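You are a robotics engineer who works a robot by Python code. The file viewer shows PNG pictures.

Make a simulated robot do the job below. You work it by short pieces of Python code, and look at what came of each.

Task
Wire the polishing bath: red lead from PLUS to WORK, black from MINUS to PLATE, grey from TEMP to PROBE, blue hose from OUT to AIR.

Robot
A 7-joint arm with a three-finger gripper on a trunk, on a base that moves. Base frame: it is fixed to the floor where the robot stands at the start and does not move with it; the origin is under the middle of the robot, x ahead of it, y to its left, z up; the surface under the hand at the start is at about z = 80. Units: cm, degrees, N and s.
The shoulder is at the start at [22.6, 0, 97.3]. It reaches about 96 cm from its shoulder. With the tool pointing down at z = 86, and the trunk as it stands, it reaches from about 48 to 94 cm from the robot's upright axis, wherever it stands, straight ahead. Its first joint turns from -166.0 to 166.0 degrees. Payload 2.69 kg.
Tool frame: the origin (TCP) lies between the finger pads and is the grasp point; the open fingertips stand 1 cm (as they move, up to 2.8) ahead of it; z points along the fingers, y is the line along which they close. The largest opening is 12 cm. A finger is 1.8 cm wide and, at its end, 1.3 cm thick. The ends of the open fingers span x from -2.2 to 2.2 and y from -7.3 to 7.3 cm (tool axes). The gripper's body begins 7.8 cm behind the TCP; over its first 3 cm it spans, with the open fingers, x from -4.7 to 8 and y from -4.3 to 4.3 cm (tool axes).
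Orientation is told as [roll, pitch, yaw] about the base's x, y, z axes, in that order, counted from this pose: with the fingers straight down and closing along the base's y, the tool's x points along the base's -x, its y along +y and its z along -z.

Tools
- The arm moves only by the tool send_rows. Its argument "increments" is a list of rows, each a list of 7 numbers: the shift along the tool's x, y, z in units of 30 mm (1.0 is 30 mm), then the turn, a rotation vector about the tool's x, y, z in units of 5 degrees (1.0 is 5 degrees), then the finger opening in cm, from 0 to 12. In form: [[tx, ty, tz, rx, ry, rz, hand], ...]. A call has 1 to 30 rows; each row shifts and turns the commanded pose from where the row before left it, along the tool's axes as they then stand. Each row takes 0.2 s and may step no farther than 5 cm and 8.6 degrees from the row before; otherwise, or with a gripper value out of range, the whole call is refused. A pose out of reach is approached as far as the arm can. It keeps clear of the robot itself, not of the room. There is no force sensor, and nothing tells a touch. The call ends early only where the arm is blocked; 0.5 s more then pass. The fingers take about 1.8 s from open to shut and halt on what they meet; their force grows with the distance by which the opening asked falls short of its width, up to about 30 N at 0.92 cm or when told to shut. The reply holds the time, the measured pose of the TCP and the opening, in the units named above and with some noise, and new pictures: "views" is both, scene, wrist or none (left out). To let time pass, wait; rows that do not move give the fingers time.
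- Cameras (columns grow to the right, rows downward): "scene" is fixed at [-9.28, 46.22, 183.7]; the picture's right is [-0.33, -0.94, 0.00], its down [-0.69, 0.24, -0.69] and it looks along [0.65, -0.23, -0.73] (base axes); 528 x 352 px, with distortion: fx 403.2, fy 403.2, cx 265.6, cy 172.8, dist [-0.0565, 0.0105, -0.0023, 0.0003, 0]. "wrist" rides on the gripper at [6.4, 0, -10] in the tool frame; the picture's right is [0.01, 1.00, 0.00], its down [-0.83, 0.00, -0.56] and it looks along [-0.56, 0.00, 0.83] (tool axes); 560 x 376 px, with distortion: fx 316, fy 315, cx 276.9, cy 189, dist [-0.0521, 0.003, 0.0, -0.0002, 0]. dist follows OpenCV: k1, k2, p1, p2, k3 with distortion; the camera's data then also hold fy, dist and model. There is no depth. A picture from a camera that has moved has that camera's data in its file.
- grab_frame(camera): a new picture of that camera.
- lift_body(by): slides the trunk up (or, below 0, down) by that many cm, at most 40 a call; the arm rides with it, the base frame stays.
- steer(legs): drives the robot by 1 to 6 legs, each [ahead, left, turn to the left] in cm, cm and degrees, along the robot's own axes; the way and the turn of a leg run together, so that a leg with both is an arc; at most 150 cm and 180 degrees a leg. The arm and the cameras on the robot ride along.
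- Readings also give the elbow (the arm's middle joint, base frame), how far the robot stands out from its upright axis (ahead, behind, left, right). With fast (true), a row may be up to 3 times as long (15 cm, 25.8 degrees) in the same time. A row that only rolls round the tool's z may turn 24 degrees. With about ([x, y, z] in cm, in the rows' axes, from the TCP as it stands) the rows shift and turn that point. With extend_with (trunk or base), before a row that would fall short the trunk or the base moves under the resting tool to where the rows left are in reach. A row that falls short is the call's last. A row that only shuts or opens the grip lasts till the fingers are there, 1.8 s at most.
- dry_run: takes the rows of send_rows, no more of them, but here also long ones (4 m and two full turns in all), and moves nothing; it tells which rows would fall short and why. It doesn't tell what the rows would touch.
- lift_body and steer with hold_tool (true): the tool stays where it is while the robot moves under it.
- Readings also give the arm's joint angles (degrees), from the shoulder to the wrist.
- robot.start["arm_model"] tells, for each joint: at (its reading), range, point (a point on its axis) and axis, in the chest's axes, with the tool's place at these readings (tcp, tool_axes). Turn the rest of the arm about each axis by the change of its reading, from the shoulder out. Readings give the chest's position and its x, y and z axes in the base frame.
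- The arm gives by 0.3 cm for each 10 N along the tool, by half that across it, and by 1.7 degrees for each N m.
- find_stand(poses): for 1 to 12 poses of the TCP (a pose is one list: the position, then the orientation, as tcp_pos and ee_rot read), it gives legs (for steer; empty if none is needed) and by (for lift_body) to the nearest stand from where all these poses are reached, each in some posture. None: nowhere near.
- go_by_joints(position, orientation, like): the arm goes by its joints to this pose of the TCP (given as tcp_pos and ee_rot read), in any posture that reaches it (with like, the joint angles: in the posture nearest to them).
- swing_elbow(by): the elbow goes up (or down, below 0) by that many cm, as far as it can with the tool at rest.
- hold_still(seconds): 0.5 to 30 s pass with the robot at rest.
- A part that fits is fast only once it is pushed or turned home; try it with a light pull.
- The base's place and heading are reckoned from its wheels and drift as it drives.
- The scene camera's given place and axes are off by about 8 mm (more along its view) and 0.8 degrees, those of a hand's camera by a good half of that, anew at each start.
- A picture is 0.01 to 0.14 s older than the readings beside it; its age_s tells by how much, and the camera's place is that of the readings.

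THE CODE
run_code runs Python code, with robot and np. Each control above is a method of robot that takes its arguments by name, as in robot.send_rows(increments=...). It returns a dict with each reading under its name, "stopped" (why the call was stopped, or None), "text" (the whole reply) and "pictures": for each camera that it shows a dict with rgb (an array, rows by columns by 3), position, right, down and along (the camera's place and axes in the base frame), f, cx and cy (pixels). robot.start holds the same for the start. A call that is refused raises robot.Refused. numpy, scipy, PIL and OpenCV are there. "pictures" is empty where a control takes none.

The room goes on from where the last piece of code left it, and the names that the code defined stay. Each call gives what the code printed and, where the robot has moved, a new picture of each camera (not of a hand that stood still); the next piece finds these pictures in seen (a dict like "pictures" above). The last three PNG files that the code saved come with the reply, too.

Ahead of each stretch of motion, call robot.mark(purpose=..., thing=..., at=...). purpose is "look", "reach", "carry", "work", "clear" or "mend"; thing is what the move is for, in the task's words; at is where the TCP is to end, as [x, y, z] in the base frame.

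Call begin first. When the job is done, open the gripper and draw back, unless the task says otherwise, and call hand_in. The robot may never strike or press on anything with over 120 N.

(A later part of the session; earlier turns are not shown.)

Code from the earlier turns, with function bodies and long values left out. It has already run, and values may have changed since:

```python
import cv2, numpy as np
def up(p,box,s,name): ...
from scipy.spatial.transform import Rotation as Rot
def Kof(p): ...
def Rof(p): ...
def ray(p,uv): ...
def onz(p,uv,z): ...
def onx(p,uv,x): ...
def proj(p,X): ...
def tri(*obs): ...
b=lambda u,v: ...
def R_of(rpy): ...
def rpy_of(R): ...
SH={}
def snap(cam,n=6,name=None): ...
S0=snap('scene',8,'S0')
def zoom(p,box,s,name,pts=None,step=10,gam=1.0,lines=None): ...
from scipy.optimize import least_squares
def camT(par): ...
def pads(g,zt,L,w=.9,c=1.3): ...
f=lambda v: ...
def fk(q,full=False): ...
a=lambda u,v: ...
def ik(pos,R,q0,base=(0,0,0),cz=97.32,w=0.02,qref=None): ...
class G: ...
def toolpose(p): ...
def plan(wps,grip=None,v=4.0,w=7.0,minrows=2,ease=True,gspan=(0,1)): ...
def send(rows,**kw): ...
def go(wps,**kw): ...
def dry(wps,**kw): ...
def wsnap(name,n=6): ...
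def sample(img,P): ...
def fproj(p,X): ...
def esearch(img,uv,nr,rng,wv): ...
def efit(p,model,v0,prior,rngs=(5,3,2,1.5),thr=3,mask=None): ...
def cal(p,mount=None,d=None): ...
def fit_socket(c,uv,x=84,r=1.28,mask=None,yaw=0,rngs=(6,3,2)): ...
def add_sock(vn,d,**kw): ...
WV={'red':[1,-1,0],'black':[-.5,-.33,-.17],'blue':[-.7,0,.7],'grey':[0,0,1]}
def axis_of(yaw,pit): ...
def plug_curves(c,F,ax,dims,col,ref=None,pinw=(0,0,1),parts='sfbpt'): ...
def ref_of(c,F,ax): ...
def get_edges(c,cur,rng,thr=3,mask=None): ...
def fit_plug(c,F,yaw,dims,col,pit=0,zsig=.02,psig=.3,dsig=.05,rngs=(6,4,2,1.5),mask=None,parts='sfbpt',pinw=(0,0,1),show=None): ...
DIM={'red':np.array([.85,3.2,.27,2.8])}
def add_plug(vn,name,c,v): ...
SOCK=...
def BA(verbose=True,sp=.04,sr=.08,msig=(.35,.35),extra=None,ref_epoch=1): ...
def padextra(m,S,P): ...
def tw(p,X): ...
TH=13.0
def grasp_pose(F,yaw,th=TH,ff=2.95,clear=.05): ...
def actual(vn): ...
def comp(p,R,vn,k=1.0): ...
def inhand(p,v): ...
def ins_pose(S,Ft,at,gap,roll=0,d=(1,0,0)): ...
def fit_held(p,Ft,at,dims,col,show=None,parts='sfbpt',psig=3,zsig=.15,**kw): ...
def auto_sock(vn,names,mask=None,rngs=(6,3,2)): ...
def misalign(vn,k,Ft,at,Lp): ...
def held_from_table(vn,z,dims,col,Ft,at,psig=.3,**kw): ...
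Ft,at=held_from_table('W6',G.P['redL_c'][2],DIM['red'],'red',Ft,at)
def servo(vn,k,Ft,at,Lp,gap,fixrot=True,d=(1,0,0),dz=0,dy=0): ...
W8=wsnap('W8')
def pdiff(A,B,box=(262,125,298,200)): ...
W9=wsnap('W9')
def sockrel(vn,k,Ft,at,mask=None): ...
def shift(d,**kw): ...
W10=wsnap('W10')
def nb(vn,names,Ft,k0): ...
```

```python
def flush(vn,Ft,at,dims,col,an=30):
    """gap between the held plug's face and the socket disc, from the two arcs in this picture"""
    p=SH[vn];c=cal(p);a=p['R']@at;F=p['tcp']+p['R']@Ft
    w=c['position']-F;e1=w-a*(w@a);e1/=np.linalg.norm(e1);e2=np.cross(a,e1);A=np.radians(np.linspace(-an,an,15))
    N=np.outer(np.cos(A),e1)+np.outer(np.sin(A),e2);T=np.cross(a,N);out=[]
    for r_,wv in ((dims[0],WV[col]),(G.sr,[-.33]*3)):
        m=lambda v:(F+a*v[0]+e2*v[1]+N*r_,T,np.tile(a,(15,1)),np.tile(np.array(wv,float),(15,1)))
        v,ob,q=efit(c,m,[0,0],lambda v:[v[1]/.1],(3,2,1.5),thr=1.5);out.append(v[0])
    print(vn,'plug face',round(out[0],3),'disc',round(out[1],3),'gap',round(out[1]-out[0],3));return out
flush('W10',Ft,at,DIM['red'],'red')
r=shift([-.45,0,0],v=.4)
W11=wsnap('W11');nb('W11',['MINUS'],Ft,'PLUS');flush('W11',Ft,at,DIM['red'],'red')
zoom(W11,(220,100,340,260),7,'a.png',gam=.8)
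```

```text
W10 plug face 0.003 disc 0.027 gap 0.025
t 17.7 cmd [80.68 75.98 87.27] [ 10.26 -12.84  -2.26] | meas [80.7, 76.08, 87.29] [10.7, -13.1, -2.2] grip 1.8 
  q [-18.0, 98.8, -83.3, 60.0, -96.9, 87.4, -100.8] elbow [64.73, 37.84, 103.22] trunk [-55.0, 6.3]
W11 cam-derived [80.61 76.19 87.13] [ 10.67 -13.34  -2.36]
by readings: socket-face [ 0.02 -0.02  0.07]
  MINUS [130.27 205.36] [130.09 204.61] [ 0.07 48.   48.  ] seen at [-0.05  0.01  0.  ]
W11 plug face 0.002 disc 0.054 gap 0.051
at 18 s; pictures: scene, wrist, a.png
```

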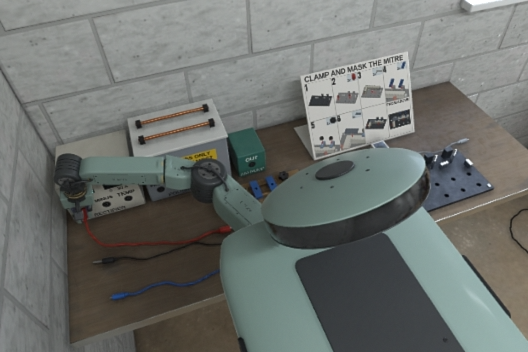

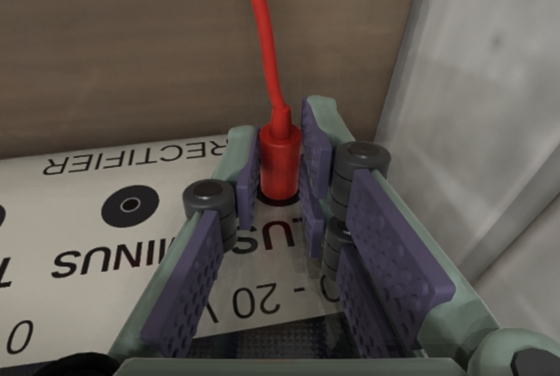

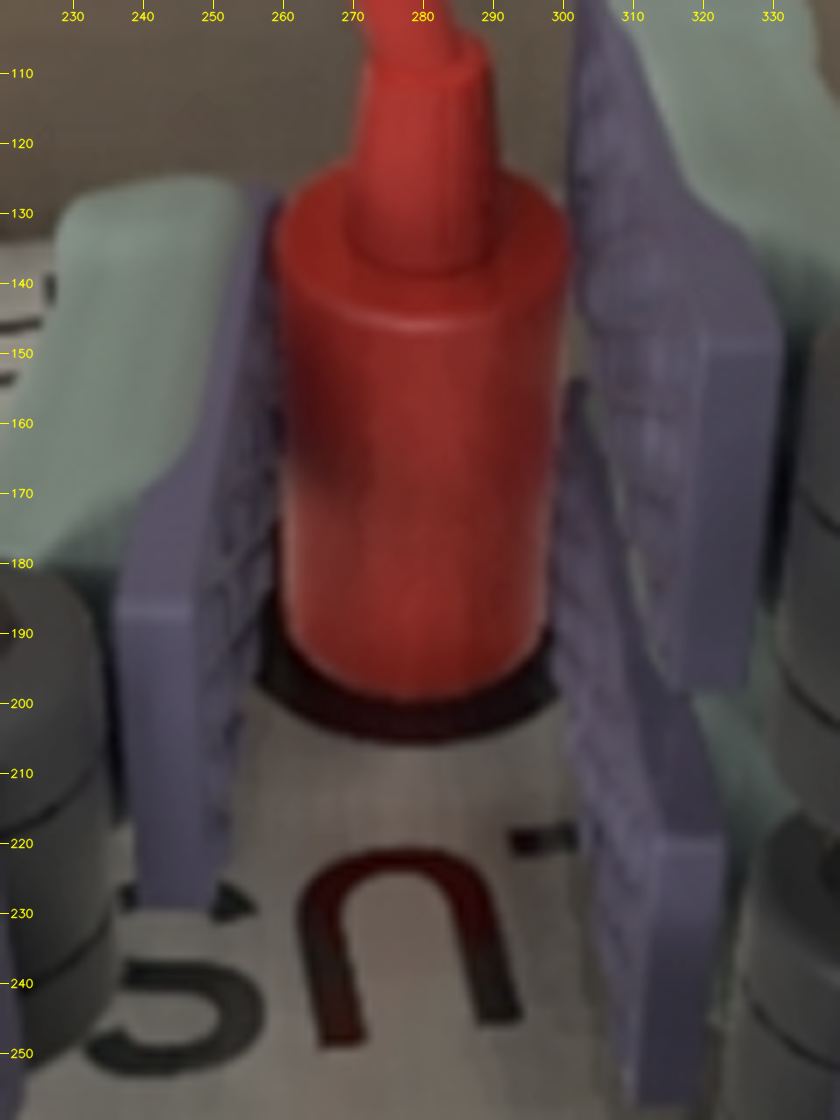

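```python
a=lambda u,v:(40+(u+.5)/5-.5,90+(v+.5)/5-.5)
sobs={}
for k,uv in dict(PLUS=(221,601),MINUS=(332,571),TEMP=(441,541),PROBE=(603,496),WORK=(703,469),PLATE=(800,442),AIR=(896,416)).items():
    u,ar,q,ob=fit_socket(S0,a(*uv),x=83.7,r=1.29,rngs=(2,1.5));sobs[k]=u
X=[SOCK[k] for k in sobs]+[G.P['redL_c'],G.P['blueL_c']];U=list(sobs.values())+[a(437,748.5),a(390,1032)]
def scal(p,v):
    q=dict(p);Rc=Rot.from_rotvec(np.radians(v[3:])).as_matrix()@Rof(robot.start['pictures']['scene'])
    q.update(position=robot.start['pictures']['scene']['position']+v[:3],right=Rc[0],down=Rc[1],along=Rc[2]);return q
s=least_squares(lambda v:np.r_[((fproj(scal(S0,v),np.array(X))-np.array(U))/.3).ravel(),v[:3]/1.0,v[3:]/.8],np.zeros(6));G.sv=s.x;print(s.x,s.fun)
def ssnap(name,n=8): return scal(snap('scene',n,name),G.sv)
S4=ssnap('S4')
zoom(S4,(60,170,280,310),6,'a.png',gam=.7)
print(onz(S4,(226,229),80.65))
```

```text
[ 0.09 -0.82 -0.23  0.41  1.08 -1.1 ] [-0.74 -0.29 -0.48 -0.17 -0.47 -0.32 -0.2   0.24 -0.13  0.32  0.24  0.4   0.54  0.36  0.48  0.22  0.73 -0.65  0.09 -0.82 -0.23  0.51  1.35 -1.37]
[63.91 35.6  80.65]
at 18 s; pictures: a.png
```

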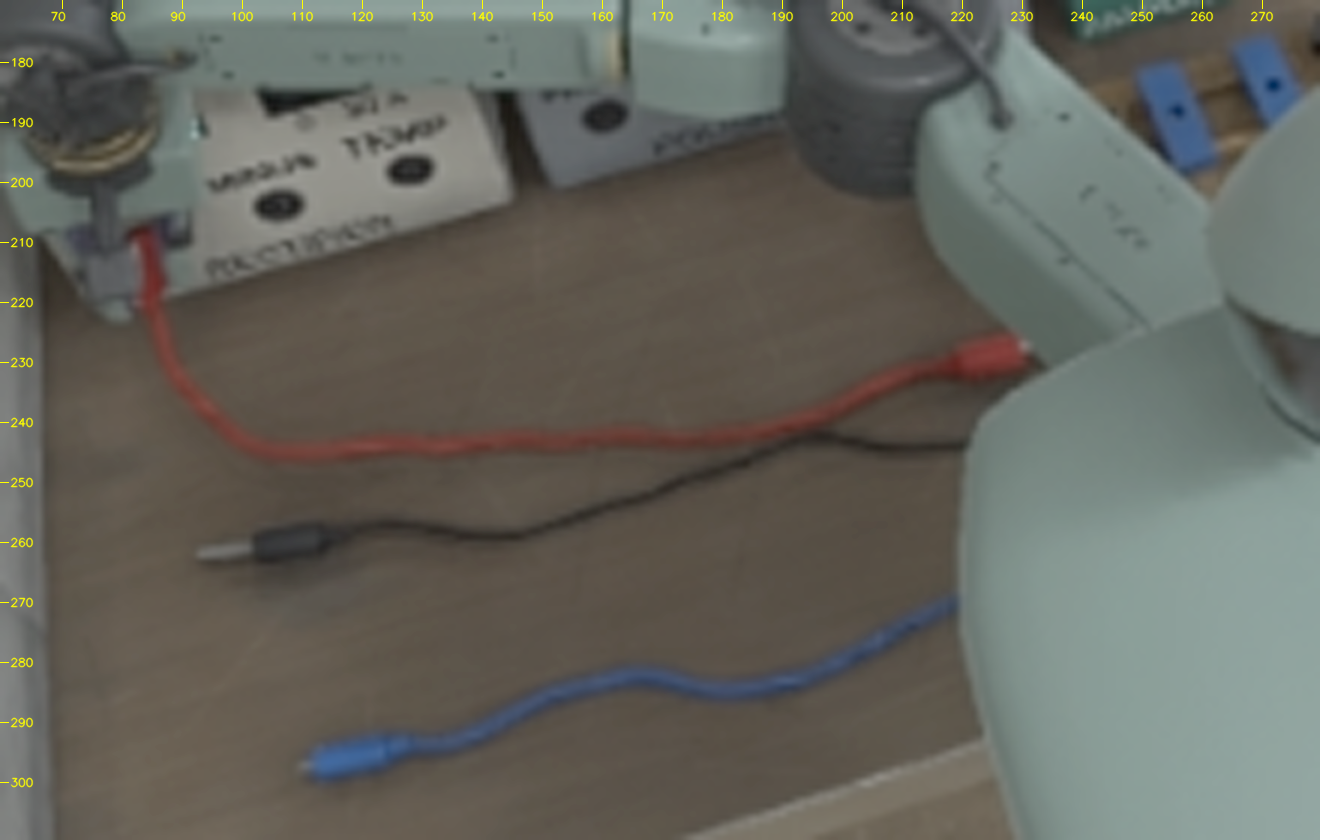

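```python
A=onz(S4,(217.5,230.3),80.68);B=onz(S4,(230,228),80.68);yaw=np.degrees(np.arctan2(*(B-A)[1::-1]));print(A,B,yaw)
def release(g=3.2):
    return send([[0,0,0,0,0,0,g]])
def pre_pose(F,yaw,up=4.0,back=1.0,th=TH):
    p,R=grasp_pose(F,yaw,th);return p+np.array([0,0,up])-axis_of(yaw,0)*back,R
Fr=onz(S4,(229,228.2),80.68);pp,pR=pre_pose(Fr,yaw)
up1=(G.pos+G.R@np.array([0.4,0,-4.5]),G.R)
wps=[up1,([74,66,94],[4,-13,-18]),([66,48,92],[0,-13,-70]),(pp,pR)]
dry(wps)
robot.mark(purpose="clear",thing="red plug in PLUS",at=up1[0].tolist())
release(3.2)
rows,poses=plan(wps,v=4.3)
robot.mark(purpose="reach",thing="red lead, other plug",at=grasp_pose(Fr,yaw)[0].tolist())
r=send(rows)
W12=wsnap('W12');c=cal(W12)
v,q=fit_plug(c,Fr,yaw,DIM['red'],'red',dsig=.02,rngs=(14,9,5,3,1.5),show='b.png');print(v,q)
```

```text
[64.33 38.22 80.68] [63.81 34.33 80.68] -97.56871976877447
17 every row is in reach
t 19.0 cmd [80.68 75.98 87.27] [ 10.26 -12.84  -2.26] | meas [80.69, 75.97, 87.25] [10.1, -13.0, -2.1] grip 3.24 
  q [-18.3, 98.8, -83.4, 59.6, -96.7, 87.8, -101.1] elbow [64.93, 38.24, 103.57] trunk [-55.0, 6.3]
t 22.8 cmd [64.37 38.56 87.01] [  0.   -13.   -97.57] | meas [64.15, 38.8, 86.98] [0.2, -12.9, -97.5] grip 3.24 
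  q [33.3, 108.6, -79.2, 123.3, -66.8, 101.2, 9.1] elbow [62.73, 7.76, 109.45] trunk [-55.0, 6.3]
W12 cam-derived [64.24 38.86 86.87] [  0.28 -12.85 -97.54]
[ 63.67  34.37  80.68 -94.41   0.19   0.89   3.14   0.21   3.07] (np.float64(0.09597949535680841), 66, 66)
at 23 s; pictures: scene, wrist, b.png
```

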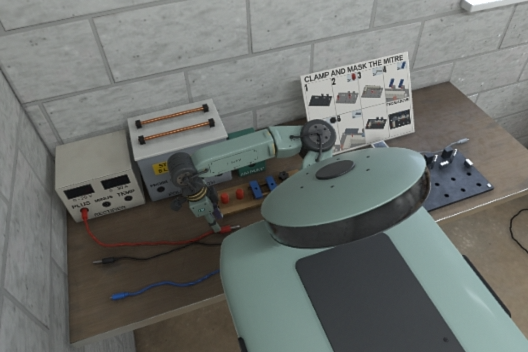

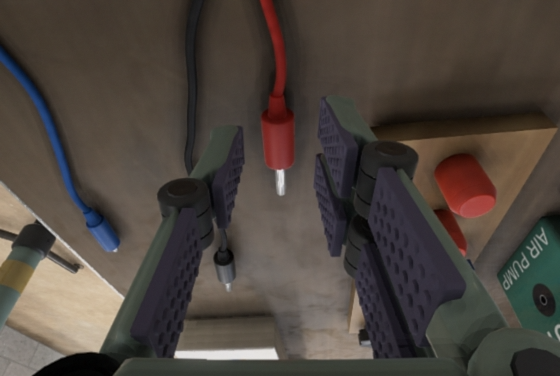

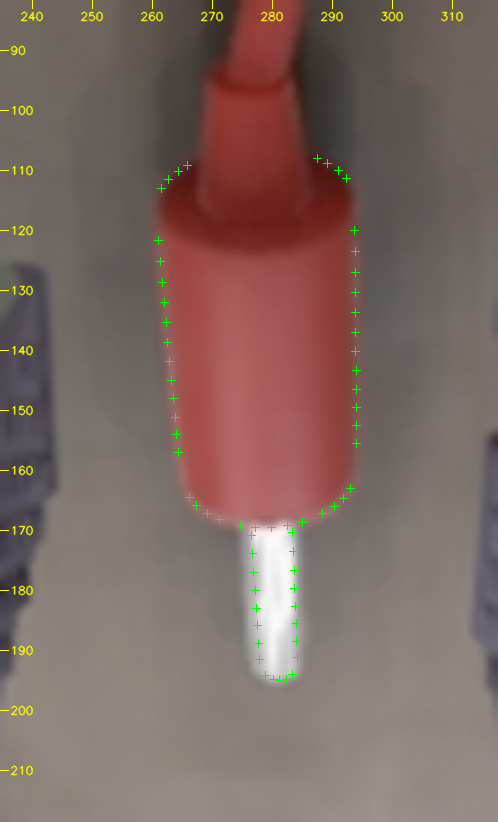

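```python
print(onz(c,(190,100),80),onz(c,(400,125),80))
ZT=79.90
def grab(vn,F,yaw,thing,th=TH,ff=2.95,clear=.05,close=True):
    gp,gR=grasp_pose(F,yaw,th,ff,clear);robot.mark(purpose="reach",thing=thing,at=gp.tolist())
    rows,_=plan([comp(gp,gR,vn,1.0)],v=2.0)
    if close: rows+=[[0,0,0,0,0,0,G.grip],[0,0,0,0,0,0,0]]
    print('target',gp);return send(rows)
r=grab('W12',v[:3],v[3],"red lead, other plug")
W13=wsnap('W13')
Ft,at=held_from_table('W13',80.68,DIM['red'],'red',Ft,at,show='b.png',parts='sfbt');print(Ft,at)
fit_held(W13,Ft,at,DIM['red'],'red',parts='sfbt')
```

```text
[59.33 38.61 80.  ] [70.85 35.56 80.  ]
target [63.9  37.31 83.17]
t 24.7 cmd [64.07 37.04 83.26] [ -0.25 -13.11 -94.46] | meas [64.03, 37.2, 83.19] [0.1, -12.8, -94.6] grip 1.8 
  q [35.7, 105.7, -82.8, 127.1, -71.9, 98.9, 6.4] elbow [62.37, 6.12, 107.56] trunk [-55.0, 6.3]
W13 cam-derived [64.18 37.29 83.21] [  0.   -12.8  -94.51]
[ 63.89  34.51  80.68 -94.37  -0.03   0.89   3.15   0.31   3.04] (np.float64(0.11559813880274064), 50, 50)
[-2.12 -0.    3.06] [-0.98  0.    0.22]
held [ 2.71 -0.   -2.48  0.21 -0.1   0.89  3.13  0.31  3.06] (np.float64(0.12854696293257073), 50, 50)
at 25 s; pictures: scene, wrist, b.png
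```

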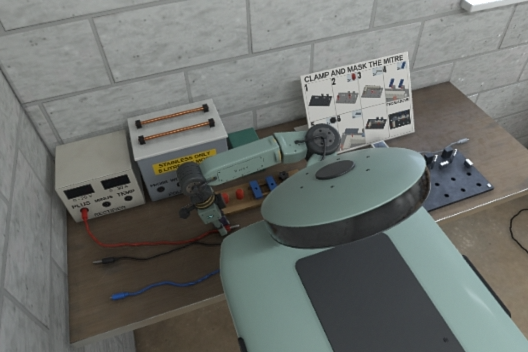

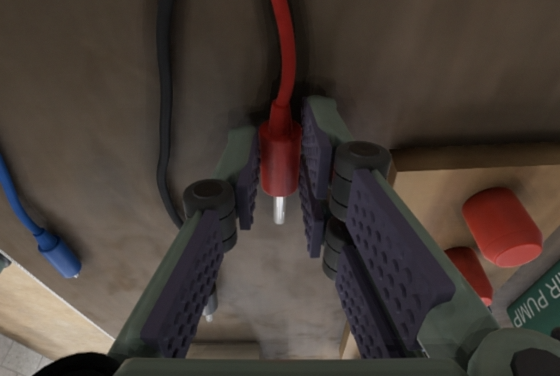

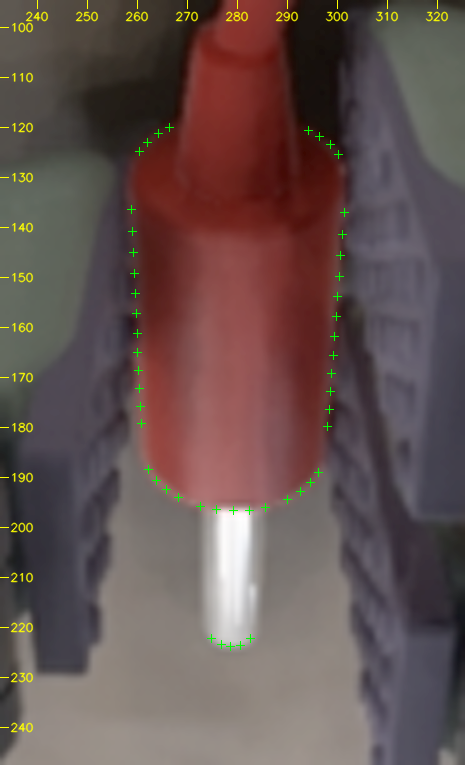

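```python
def carry_to(k,Ft,at,gap,mids,thing,roll=0,v=3.5):
    p1,R1=ins_pose(SOCK[k],Ft,at,gap,roll);p2,_=ins_pose(SOCK[k],Ft,at,0,roll)
    wps=mids+[(p1,R1)];rows,_=plan(wps,v=v);t=robot.dry_run(increments=rows[:30])['text']
    if 'every row' not in t: print(t);return None
    robot.mark(purpose="carry",thing=thing,at=p2.tolist());return send(rows)
r=carry_to('WORK',Ft,at,4.2,[([64.6,38.2,87.5],[0,-13,-88]),([69.5,43,89],[0,-13,-42])],"red lead to WORK")
W14=wsnap('W14')
print(fproj(cal(W14),np.array([SOCK[k] for k in ('PROBE','WORK','PLATE','AIR')])))
zoom(W14,(0,0,560,376),2.5,'a.png',step=20)
```

```text
t 28.4 cmd [76.76 45.34 87.33] [ -0.   -12.83  -0.17] | meas [76.83, 45.54, 87.37] [0.2, -12.9, -0.1] grip 1.8 
  q [27.9, 101.2, -78.0, 110.6, -88.1, 95.6, -96.5] elbow [65.23, 9.92, 105.16] trunk [-55.0, 6.3]
W14 cam-derived [76.8  45.39 87.35] [  0.18 -12.91  -0.13]
[[389.38 232.45]
 [275.95 232.68]
 [162.19 232.31]
 [ 52.62 231.37]]
at 28 s; pictures: scene, wrist, a.png
```

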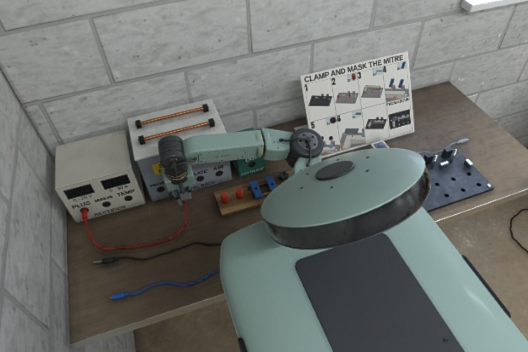

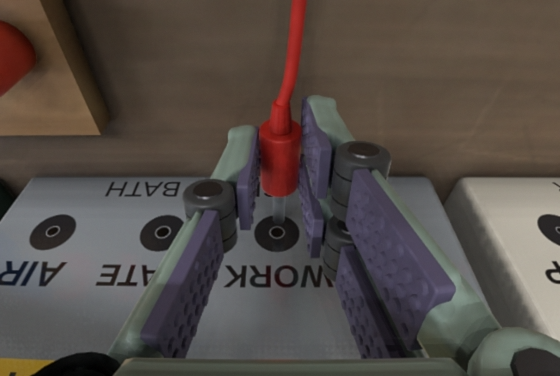

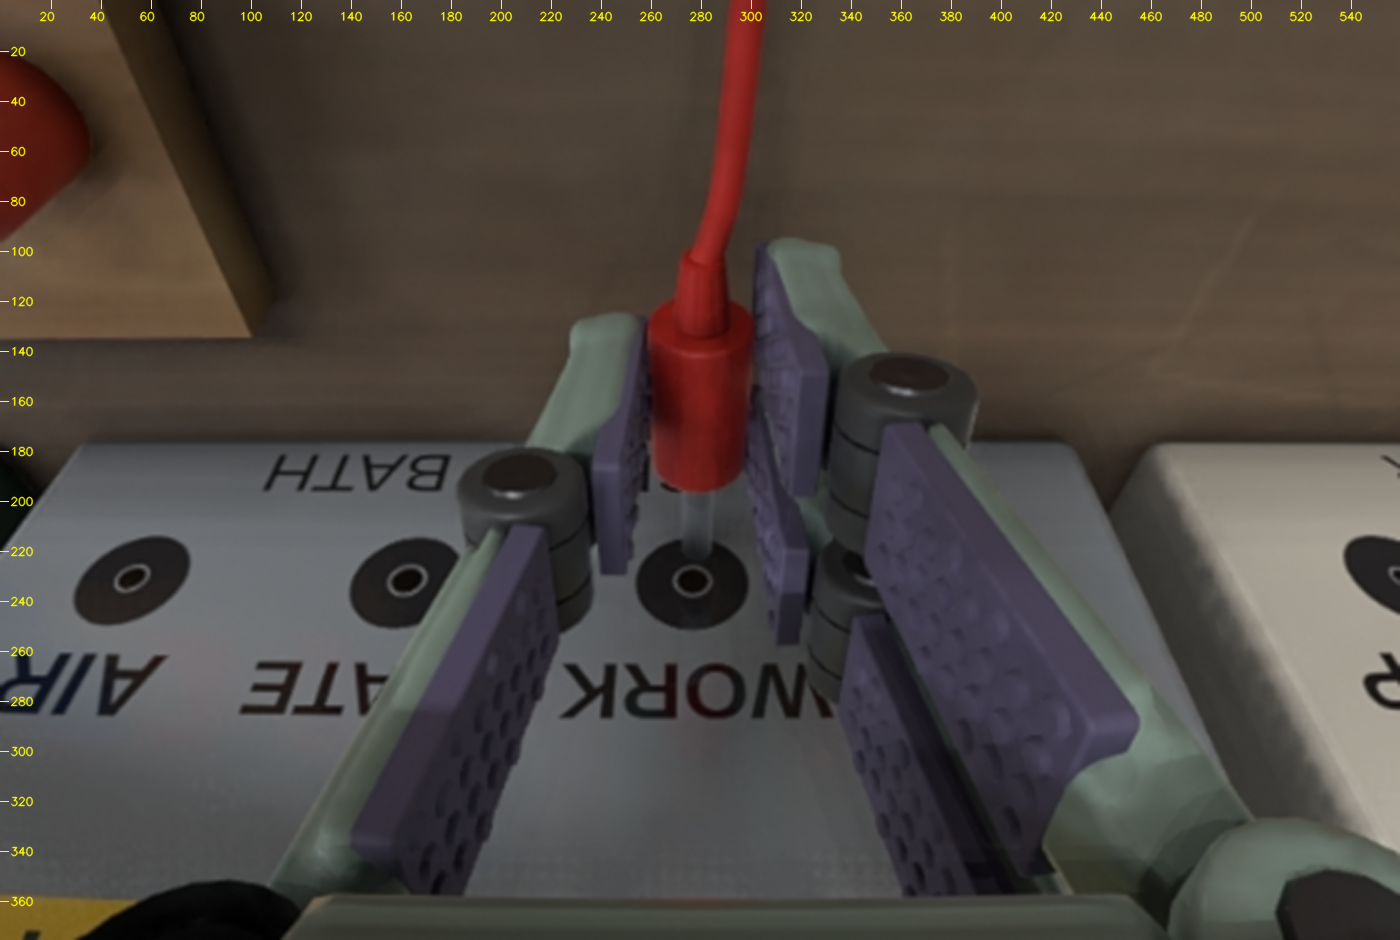

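```python
pinmask=lambda uv:~((abs(uv[:,0]-279)<9)&(uv[:,1]<228))
auto_sock('W14',['WORK'],mask=pinmask);auto_sock('W14',['AIR']);auto_sock('W14',['PLATE'],mask=lambda uv:uv[:,0]<168)
s=BA(1,extra=padextra);print(G.D['W14'])
fit_held(W14,Ft,at,DIM['red'],'red',parts='sfb',zsig=.03)
e,a_=misalign('W14','WORK',Ft,at,3.06)
robot.mark(purpose="work",thing="red plug into WORK",at=servo('W14','WORK',Ft,at,3.06,0,False)[0].tolist())
if np.linalg.norm(e[1:])<.4:
    r=go([servo('W14','WORK',Ft,at,3.06,3.35),servo('W14','WORK',Ft,at,3.06,1.7)],v=.7)
    W15=wsnap('W15');nb('W15',['PLATE'],Ft,'WORK')
    zoom(W15,(220,100,340,260),7,'a.png',gam=.7)
```

```text
W14 WORK pred [275.95 232.68] got [276.41 232.26] 0.0704 [ 0.07 41.   48.  ]
W14 AIR pred [ 52.62 231.37] got [ 52.63 231.1 ] 0.0571 [ 0.04 48.   48.  ]
W14 PLATE pred [162.19 232.31] got [162.26 231.98] 0.0659 [ 0.04 28.   48.  ]
mount [-0.27 -0.2   0.24 -0.2  -0.15  0.12] sd [0.02 0.03 0.03 0.1  0.09 0.08] r 1.292 chi2 35.2 dof 97 ep {}
  AIR [83.72 32.1  84.81] [0.07 0.05 0.05]
  MINUS [83.63 69.56 84.81] [0.04 0.03 0.04]
  PLATE [83.7  38.71 84.81] [0.06 0.04 0.04]
  PLUS [83.6  76.56 84.83] [0.05 0.04 0.04]
  PROBE [83.66 51.96 84.81] [0.05 0.03 0.05]
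  TEMP [83.67 62.57 84.8 ] [0.04 0.03 0.04]
  WORK [83.68 45.34 84.81] [0.05 0.03 0.04]
  blueL_c [52.66 70.1  80.48] [0.03 0.07 0.1 ]
  redL_c [70.68 65.38 80.68] [0.02 0.03 0.05]
  redL_t [71.32 69.62 80.68] [0.03 0.04 0.05]
[ 0.01 -0.01 -0.    0.   -0.   -0.01]
held [ 2.81 -0.03 -2.53 -0.57  2.42  0.88  3.13  0.32  3.06] (np.float64(0.1447952725894267), 45, 45)
tip-socket [-1.03  0.12  0.04] axis [1. 0. 0.] face gap 4.09
t 29.7 cmd [79.16 45.22 87.3 ] [ -0.   -12.76  -0.26] | meas [79.06, 45.35, 87.32] [0.3, -12.7, -0.3] grip 1.8 
  q [27.1, 101.0, -78.8, 106.5, -88.8, 95.1, -99.9] elbow [64.88, 10.37, 104.73] trunk [-55.0, 6.3]
W15 cam-derived [79.06 45.47 87.25] [  0.21 -12.71  -0.23]
by readings: socket-face [ 1.87 -0.07  0.05]
  PLATE [152.14 208.86] [152.98 207.94] [ 0.07 48.   48.  ] seen at [-0.08  0.06  0.  ]
at 30 s; pictures: scene, wrist, a.png
```

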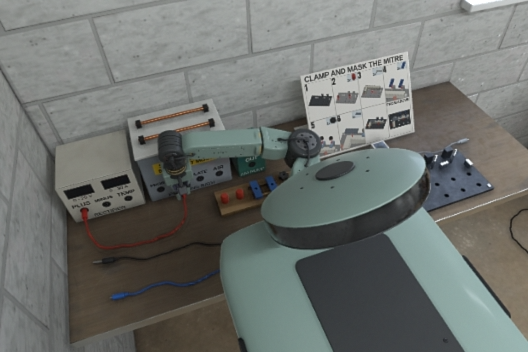

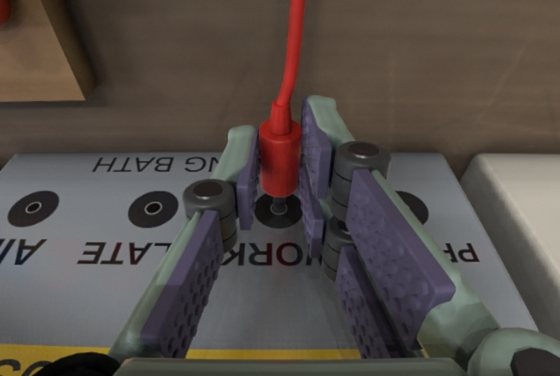

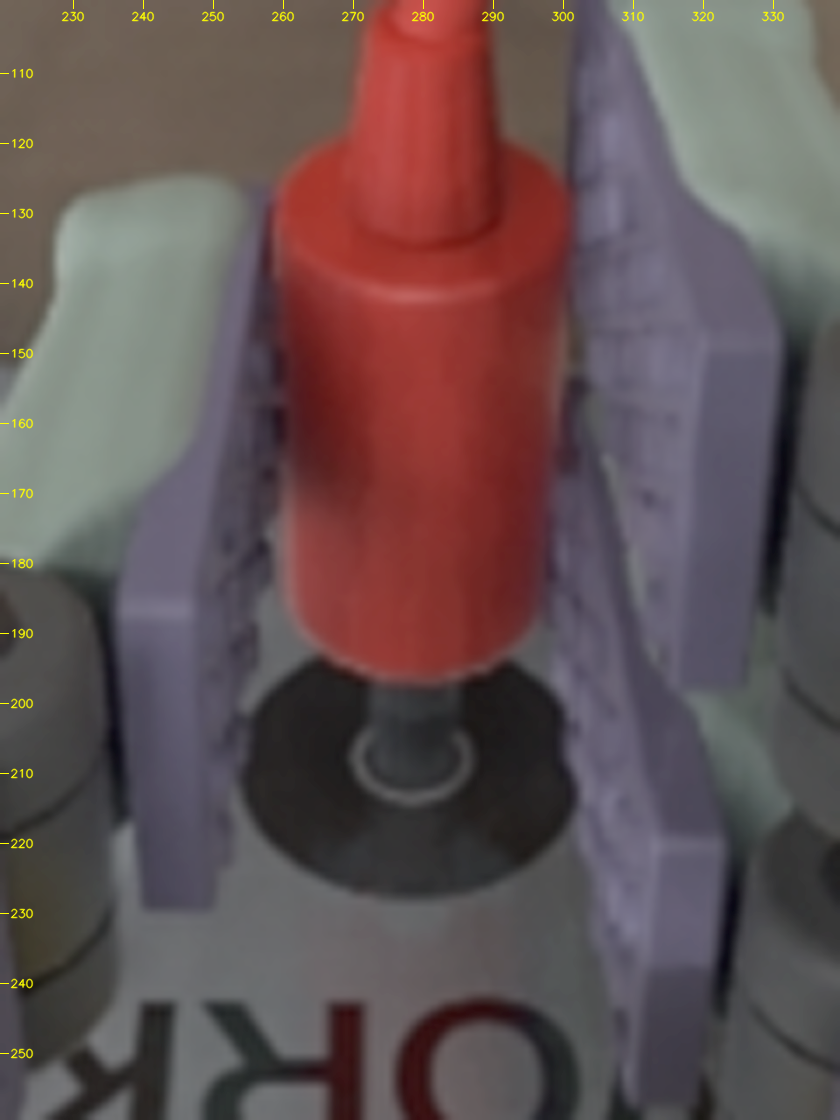

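```python
r=shift([2.1,0,0],v=.7)
W16=wsnap('W16');nb('W16',['PLATE','AIR'],Ft,'WORK');flush('W16',Ft,at,DIM['red'],'red')
zoom(W16,(220,100,340,260),7,'a.png',gam=.7)
```

```text
t 31.0 cmd [81.26 45.22 87.3 ] [ -0.   -12.76  -0.26] | meas [80.98, 45.44, 87.46] [-0.1, -12.2, -0.1] grip 1.8 
  q [26.1, 100.9, -79.5, 102.5, -88.8, 95.1, -102.9] elbow [65.36, 11.23, 104.58] trunk [-55.0, 6.3]
W16 cam-derived [80.89 45.32 87.3 ] [  0.01 -12.25  -0.21]
by readings: socket-face [ 0.02 -0.03 -0.02]
  PLATE [142.94 182.74] [143.27 183.92] [ 0.09 48.   48.  ] seen at [ 0.08 -0.01  0.  ]
  AIR [ 14.73 182.55] [ 15.25 183.55] [ 0.03 31.   48.  ] seen at [ 0.07 -0.02  0.  ]
W16 plug face -0.012 disc 0.073 gap 0.085
at 31 s; pictures: scene, wrist, a.png
```

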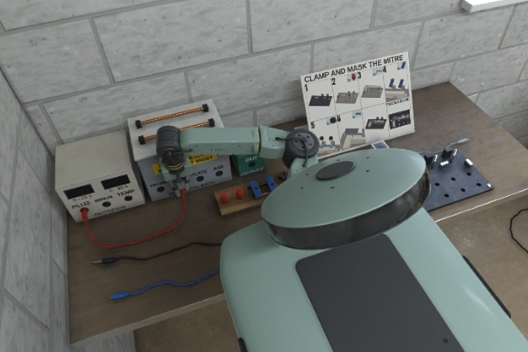

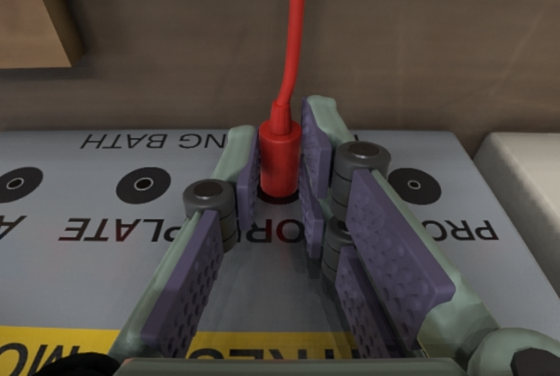

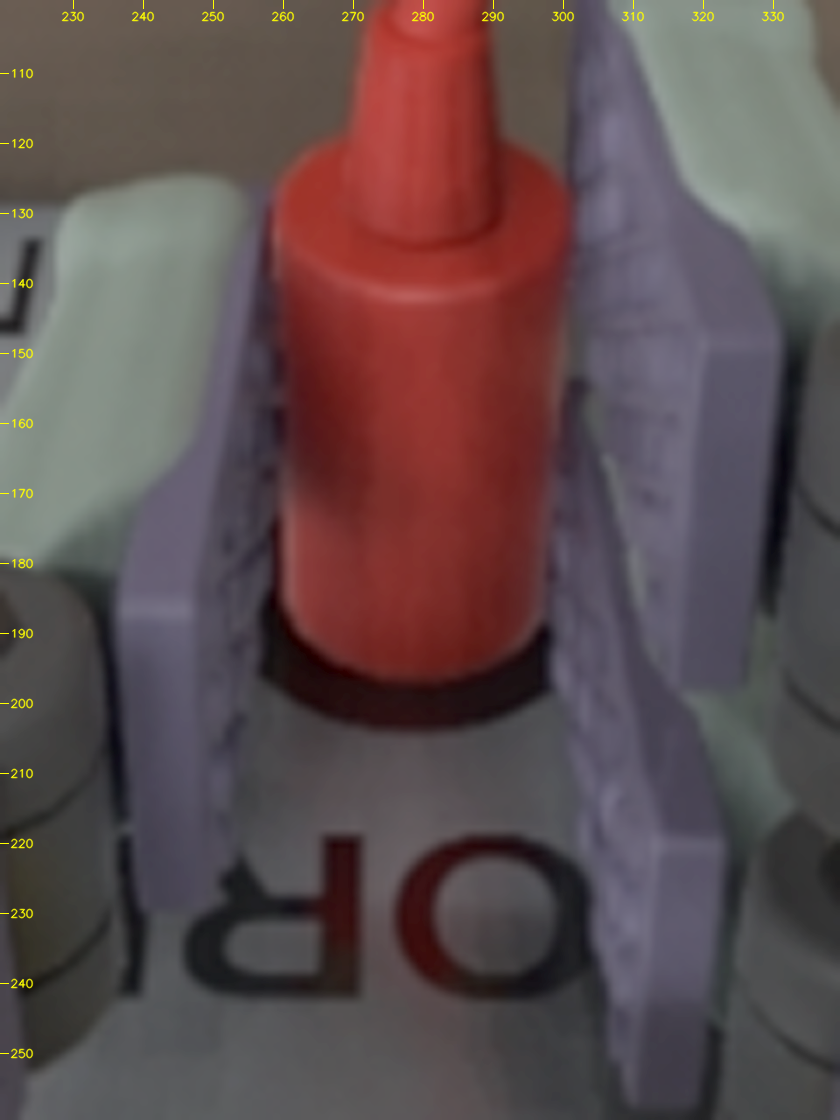

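```python
r=shift([-.45,0,0],v=.4)
W17=wsnap('W17');nb('W17',['PLATE','AIR'],Ft,'WORK');flush('W17',Ft,at,DIM['red'],'red')
S5=ssnap('S5');zoom(S5,(60,170,280,310),6,'a.png',gam=.7)
```

```text
t 31.8 cmd [80.81 45.22 87.3 ] [ -0.   -12.76  -0.26] | meas [80.96, 45.43, 87.41] [0.2, -12.7, -0.3] grip 1.8 
  q [26.4, 100.9, -79.4, 103.3, -89.3, 94.7, -102.5] elbow [65.18, 11.02, 104.53] trunk [-55.0, 6.3]
W17 cam-derived [80.82 45.29 87.26] [  0.27 -12.73  -0.19]
by readings: socket-face [ 0.04 -0.02 -0.  ]
  PLATE [143.03 183.92] [143.07 184.47] [ 0.08 48.   48.  ] seen at [ 0.04 -0.01  0.  ]
  AIR [ 14.39 184.19] [ 14.51 184.42] [ 0.04 30.   48.  ] seen at [ 0.02 -0.01  0.  ]
W17 plug face -0.014 disc 0.103 gap 0.116
at 32 s; pictures: scene, wrist, a.png
```

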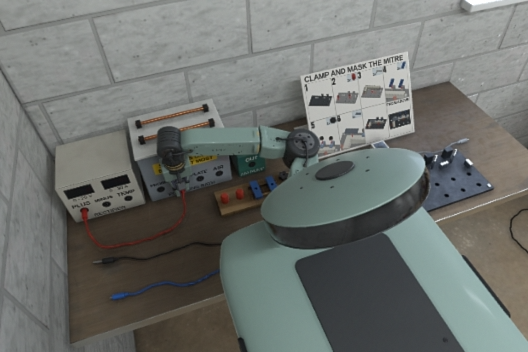

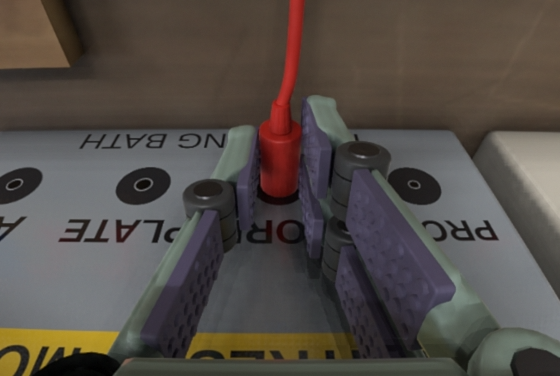

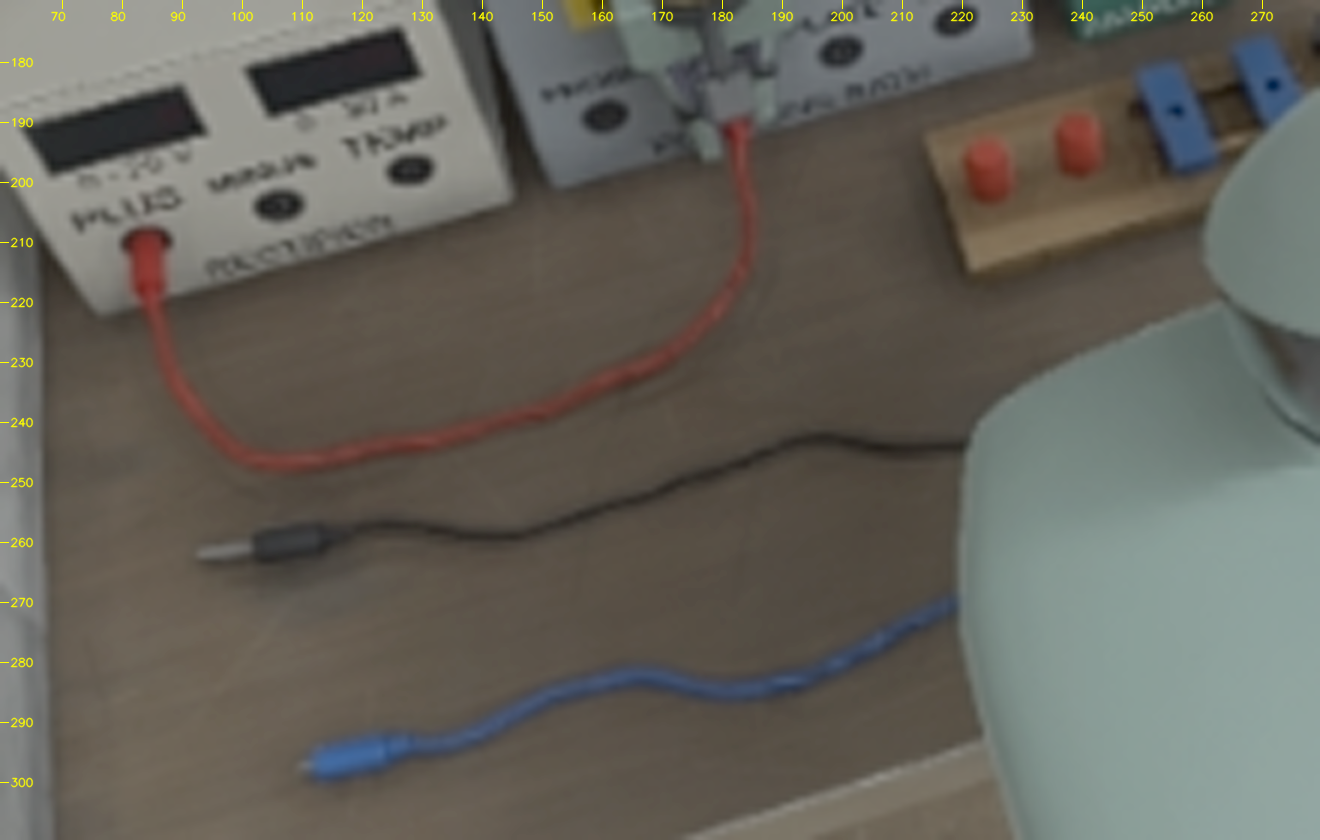

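```python
r=shift([-.15,0,0],v=.4,minrows=1,ease=False)
W18=wsnap('W18');nb('W18',['PLATE','AIR'],Ft,'WORK');flush('W18',Ft,at,DIM['red'],'red')
```

```text
t 32.2 cmd [80.66 45.22 87.3 ] [ -0.   -12.76  -0.26] | meas [80.78, 45.21, 87.32] [0.3, -12.9, -0.3] grip 1.8 
  q [26.5, 101.0, -79.4, 103.6, -89.6, 94.6, -102.2] elbow [65.41, 11.07, 104.8] trunk [-55.0, 6.3]
W18 cam-derived [80.72 45.38 87.34] [  0.18 -12.96  -0.28]
by readings: socket-face [ 0.17  0.05 -0.01]
  PLATE [145.22 185.74] [143.05 184.74] [ 0.1 48.  48. ] seen at [-0.07 -0.09  0.  ]
  AIR [ 17.28 186.03] [ 14.54 184.87] [ 0.03 31.   48.  ] seen at [-0.08 -0.1   0.  ]
W18 plug face -0.012 disc 0.117 gap 0.129
at 32 s; pictures: scene, wrist
```

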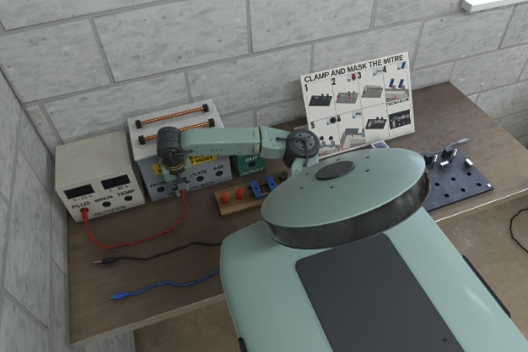

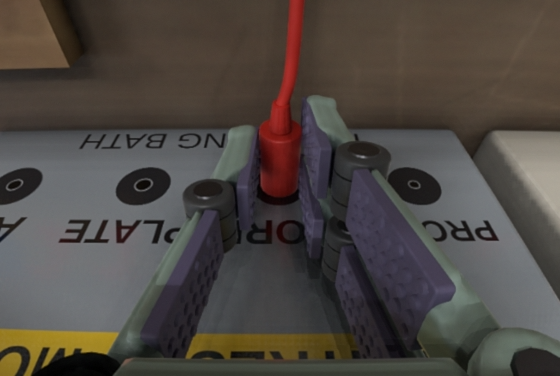

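```python
A=onz(S5,(114,259),80.68);B=onz(S5,(93,261.8),80.68);yaw=np.degrees(np.arctan2(*(B-A)[1::-1]));Fk=onz(S5,(102.5,260.6),80.68);print(A,B,yaw,Fk)
pp,pR=pre_pose(Fk,yaw)
up1=(G.pos+G.R@np.array([0.4,0,-4.5]),G.R)
wps=[up1,([71,56,92.5],[0,-13,35]),(pp,pR)]
dry(wps)
robot.mark(purpose="clear",thing="red plug in WORK",at=up1[0].tolist())
release(3.2)
W19=wsnap('W19');flush('W19',Ft,at,DIM['red'],'red')
rows,poses=plan(wps,v=4.3)
robot.mark(purpose="reach",thing="black lead, left plug",at=grasp_pose(Fk,yaw)[0].tolist())
r=send(rows)
W20=wsnap('W20');c=cal(W20)
DIM['black']=DIM['red'].copy()
v,q=fit_plug(c,Fk,yaw,DIM['black'],'black',dsig=.02,rngs=(9,5,3,1.5),show='b.png');print(v,q)
zoom(W19,(220,100,340,260),7,'a.png',gam=.7)
```

```text
[64.96 69.93 80.68] [66.12 76.03 80.68] 79.24683729634383 [65.57 73.27 80.68]
14 every row is in reach
t 33.0 cmd [80.66 45.22 87.3 ] [ -0.   -12.76  -0.26] | meas [80.67, 45.44, 87.23] [0.4, -12.6, -0.3] grip 3.18 
  q [26.5, 100.9, -79.4, 103.6, -89.2, 94.7, -102.1] elbow [65.34, 11.34, 104.77] trunk [-55.0, 6.3]
W19 cam-derived [80.61 45.57 87.17] [  0.33 -12.6   -0.22]
W19 plug face 0.221 disc 0.0 gap -0.221
t 36.2 cmd [64.83 69.39 87.17] [  0.   -13.    79.25] | meas [64.81, 69.53, 87.2] [-0.3, -13.0, 79.5] grip 3.18 
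  q [-3.4, 97.4, -78.0, 96.9, -86.2, 89.1, -157.9] elbow [67.43, 29.03, 102.82] trunk [-55.0, 6.3]
W20 cam-derived [64.89 69.54 87.17] [ -0.25 -12.86  79.31]
[65.59 73.46 80.68 80.78 -0.16  0.81  3.2   0.32  3.04] (np.float64(0.08897345301280968), 59, 66)
at 36 s; pictures: scene, wrist, b.png, a.png
```

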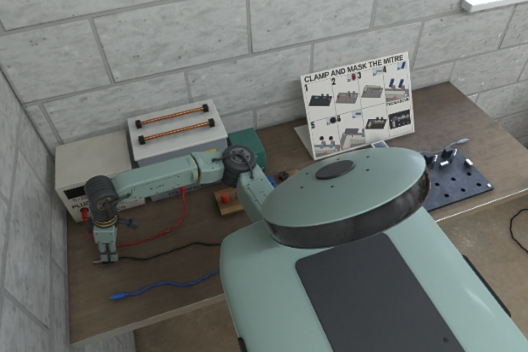

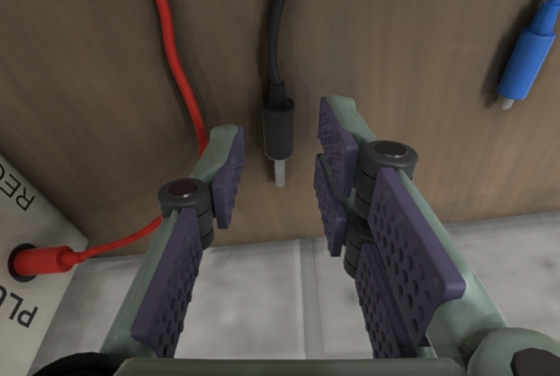

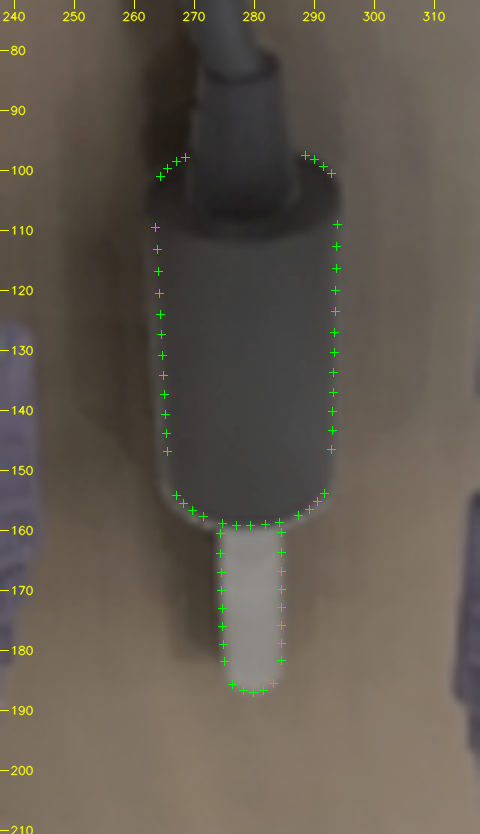

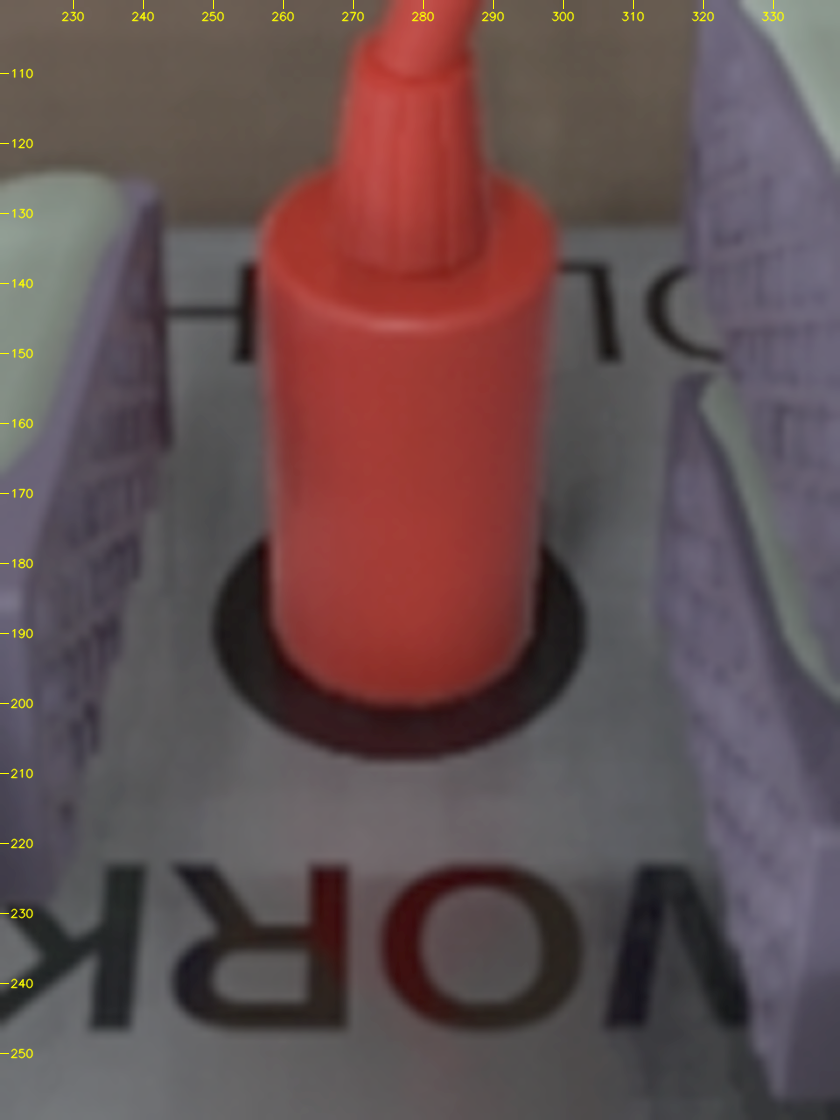

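```python
def gapfit(vn,k,col,dims,mask=None,show=None,g0=0.05,parts='sfb'):
    c=cal(SH[vn]);S=np.array(SOCK[k]);ax=np.array([1.,0,0]);ref=ref_of(c,S,ax)
    an=np.linspace(0,2*np.pi,60,endpoint=False);O=np.c_[0*an,np.cos(an),np.sin(an)];T=np.c_[0*an,-np.sin(an),np.cos(an)]
    w=c['position']-S;w[0]=0;w/=np.linalg.norm(w);e2=np.cross(ax,w)
    keep=(O@w>0)|(abs(O@e2)*G.sr>dims[0]+.2);O=O[keep];T=T[keep]
    def model(v):
        Sv=S+[0,v[0],v[1]];X1,T1,O1,W1_=plug_curves(c,Sv-ax*v[2],ax,[v[3],v[4],dims[2],dims[3]],col,ref,parts=parts)
        return np.r_[X1,Sv+O*v[5]],np.r_[T1,T],np.r_[O1,O],np.r_[W1_,-np.ones((len(O),3))/3]
    v,ob,q=efit(c,model,[0,0,g0,dims[0],dims[1],G.sr],lambda v:[(v[3]-dims[0])/.01,(v[4]-dims[1])/.02,(v[5]-G.sr)/.01],(6,4,2,1.5),thr=2,mask=mask)
    print(vn,k,'gap',round(v[2],3),v,np.round(q,2))
    if show:
        uv=fproj(c,model(v)[0]);zoom(c,(*(uv.min(0)-15),*(uv.max(0)+15)),8,show,pts=uv,gam=.7)
    return v
gapfit('W19','WORK','red',DIM['red'],show='a.png');gapfit('W20','PLUS','red',DIM['red'],show='b.png')
print([onz(c,uv,z) for uv in [(180,80),(200,140)] for z in (80,81.5)])
```

```text
W19 WORK gap 0.11 [ 0.05 -0.1   0.11  0.88  3.14  1.3 ] [ 0.17 86.   86.  ]
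W20 PLUS gap 0.013 [0.06 0.04 0.01 0.86 3.12 1.3 ] [ 0.08 86.   86.  ]
[array([69.98, 68.42, 80.  ]), array([69.35, 67.75, 81.5 ]), array([70.31, 72.37, 80.  ]), array([69.65, 71.31, 81.5 ])]
at 36 s; pictures: a.png, b.png
```

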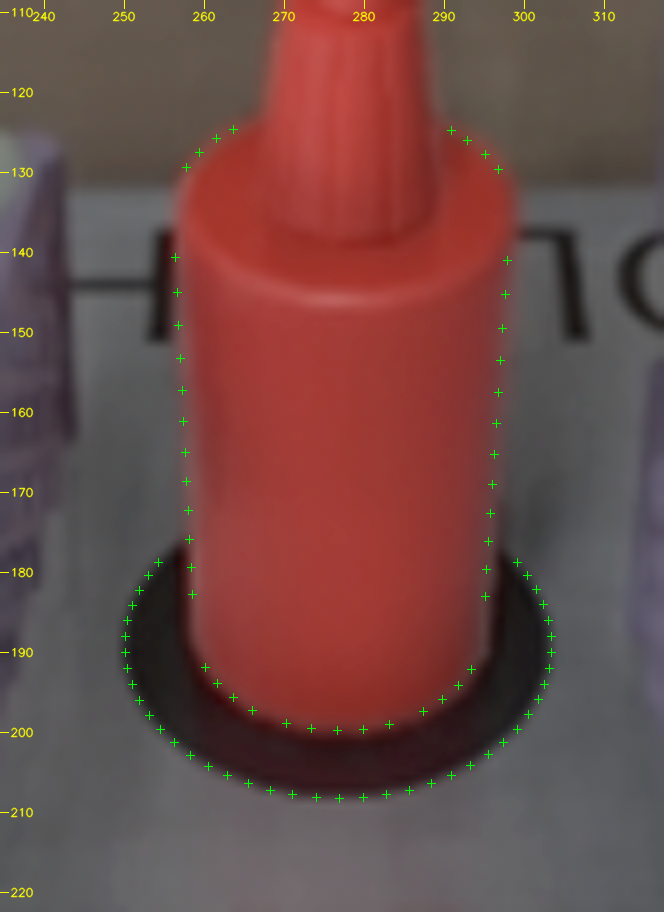

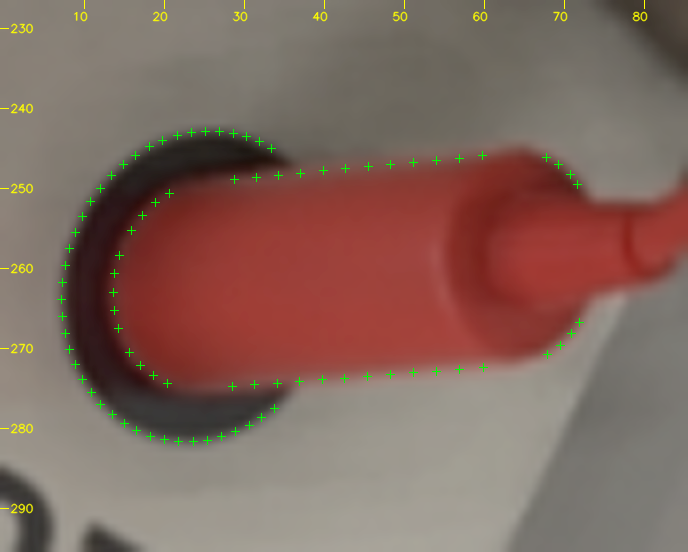

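```python
r=grab('W20',v[:3],v[3],"black lead, left plug",ff=3.03)
W21=wsnap('W21')
DIM['black']=np.array([.85,3.17,.315,3.05])
Ft,at=held_from_table('W21',80.68,DIM['black'],'black',np.array([-2.3,0,3.1]),at,show='b.png');print(Ft,at,'ff',(R_of([0,-13,0])@Ft))
```

```text
target [65.1  70.47 83.17]
t 38.2 cmd [65.09 70.33 83.16] [  0.27 -13.07  80.62] | meas [65.04, 70.31, 83.12] [0.4, -13.3, 80.5] grip 1.78 
  q [-3.9, 93.7, -80.5, 96.8, -89.6, 86.4, -159.5] elbow [67.85, 29.25, 100.01] trunk [-55.0, 6.3]
W21 cam-derived [65.14 70.32 83.25] [  0.34 -13.25  80.5 ]
[65.59 73.33 80.68 81.33 -0.01  0.84  3.24  0.32  3.05] (np.float64(0.21305318492058456), 52, 66)
[-2.4  -0.02  3.14] [-0.97  0.01  0.23] ff [ 3.05 -0.02 -2.52]
at 38 s; pictures: scene, wrist, b.png
```

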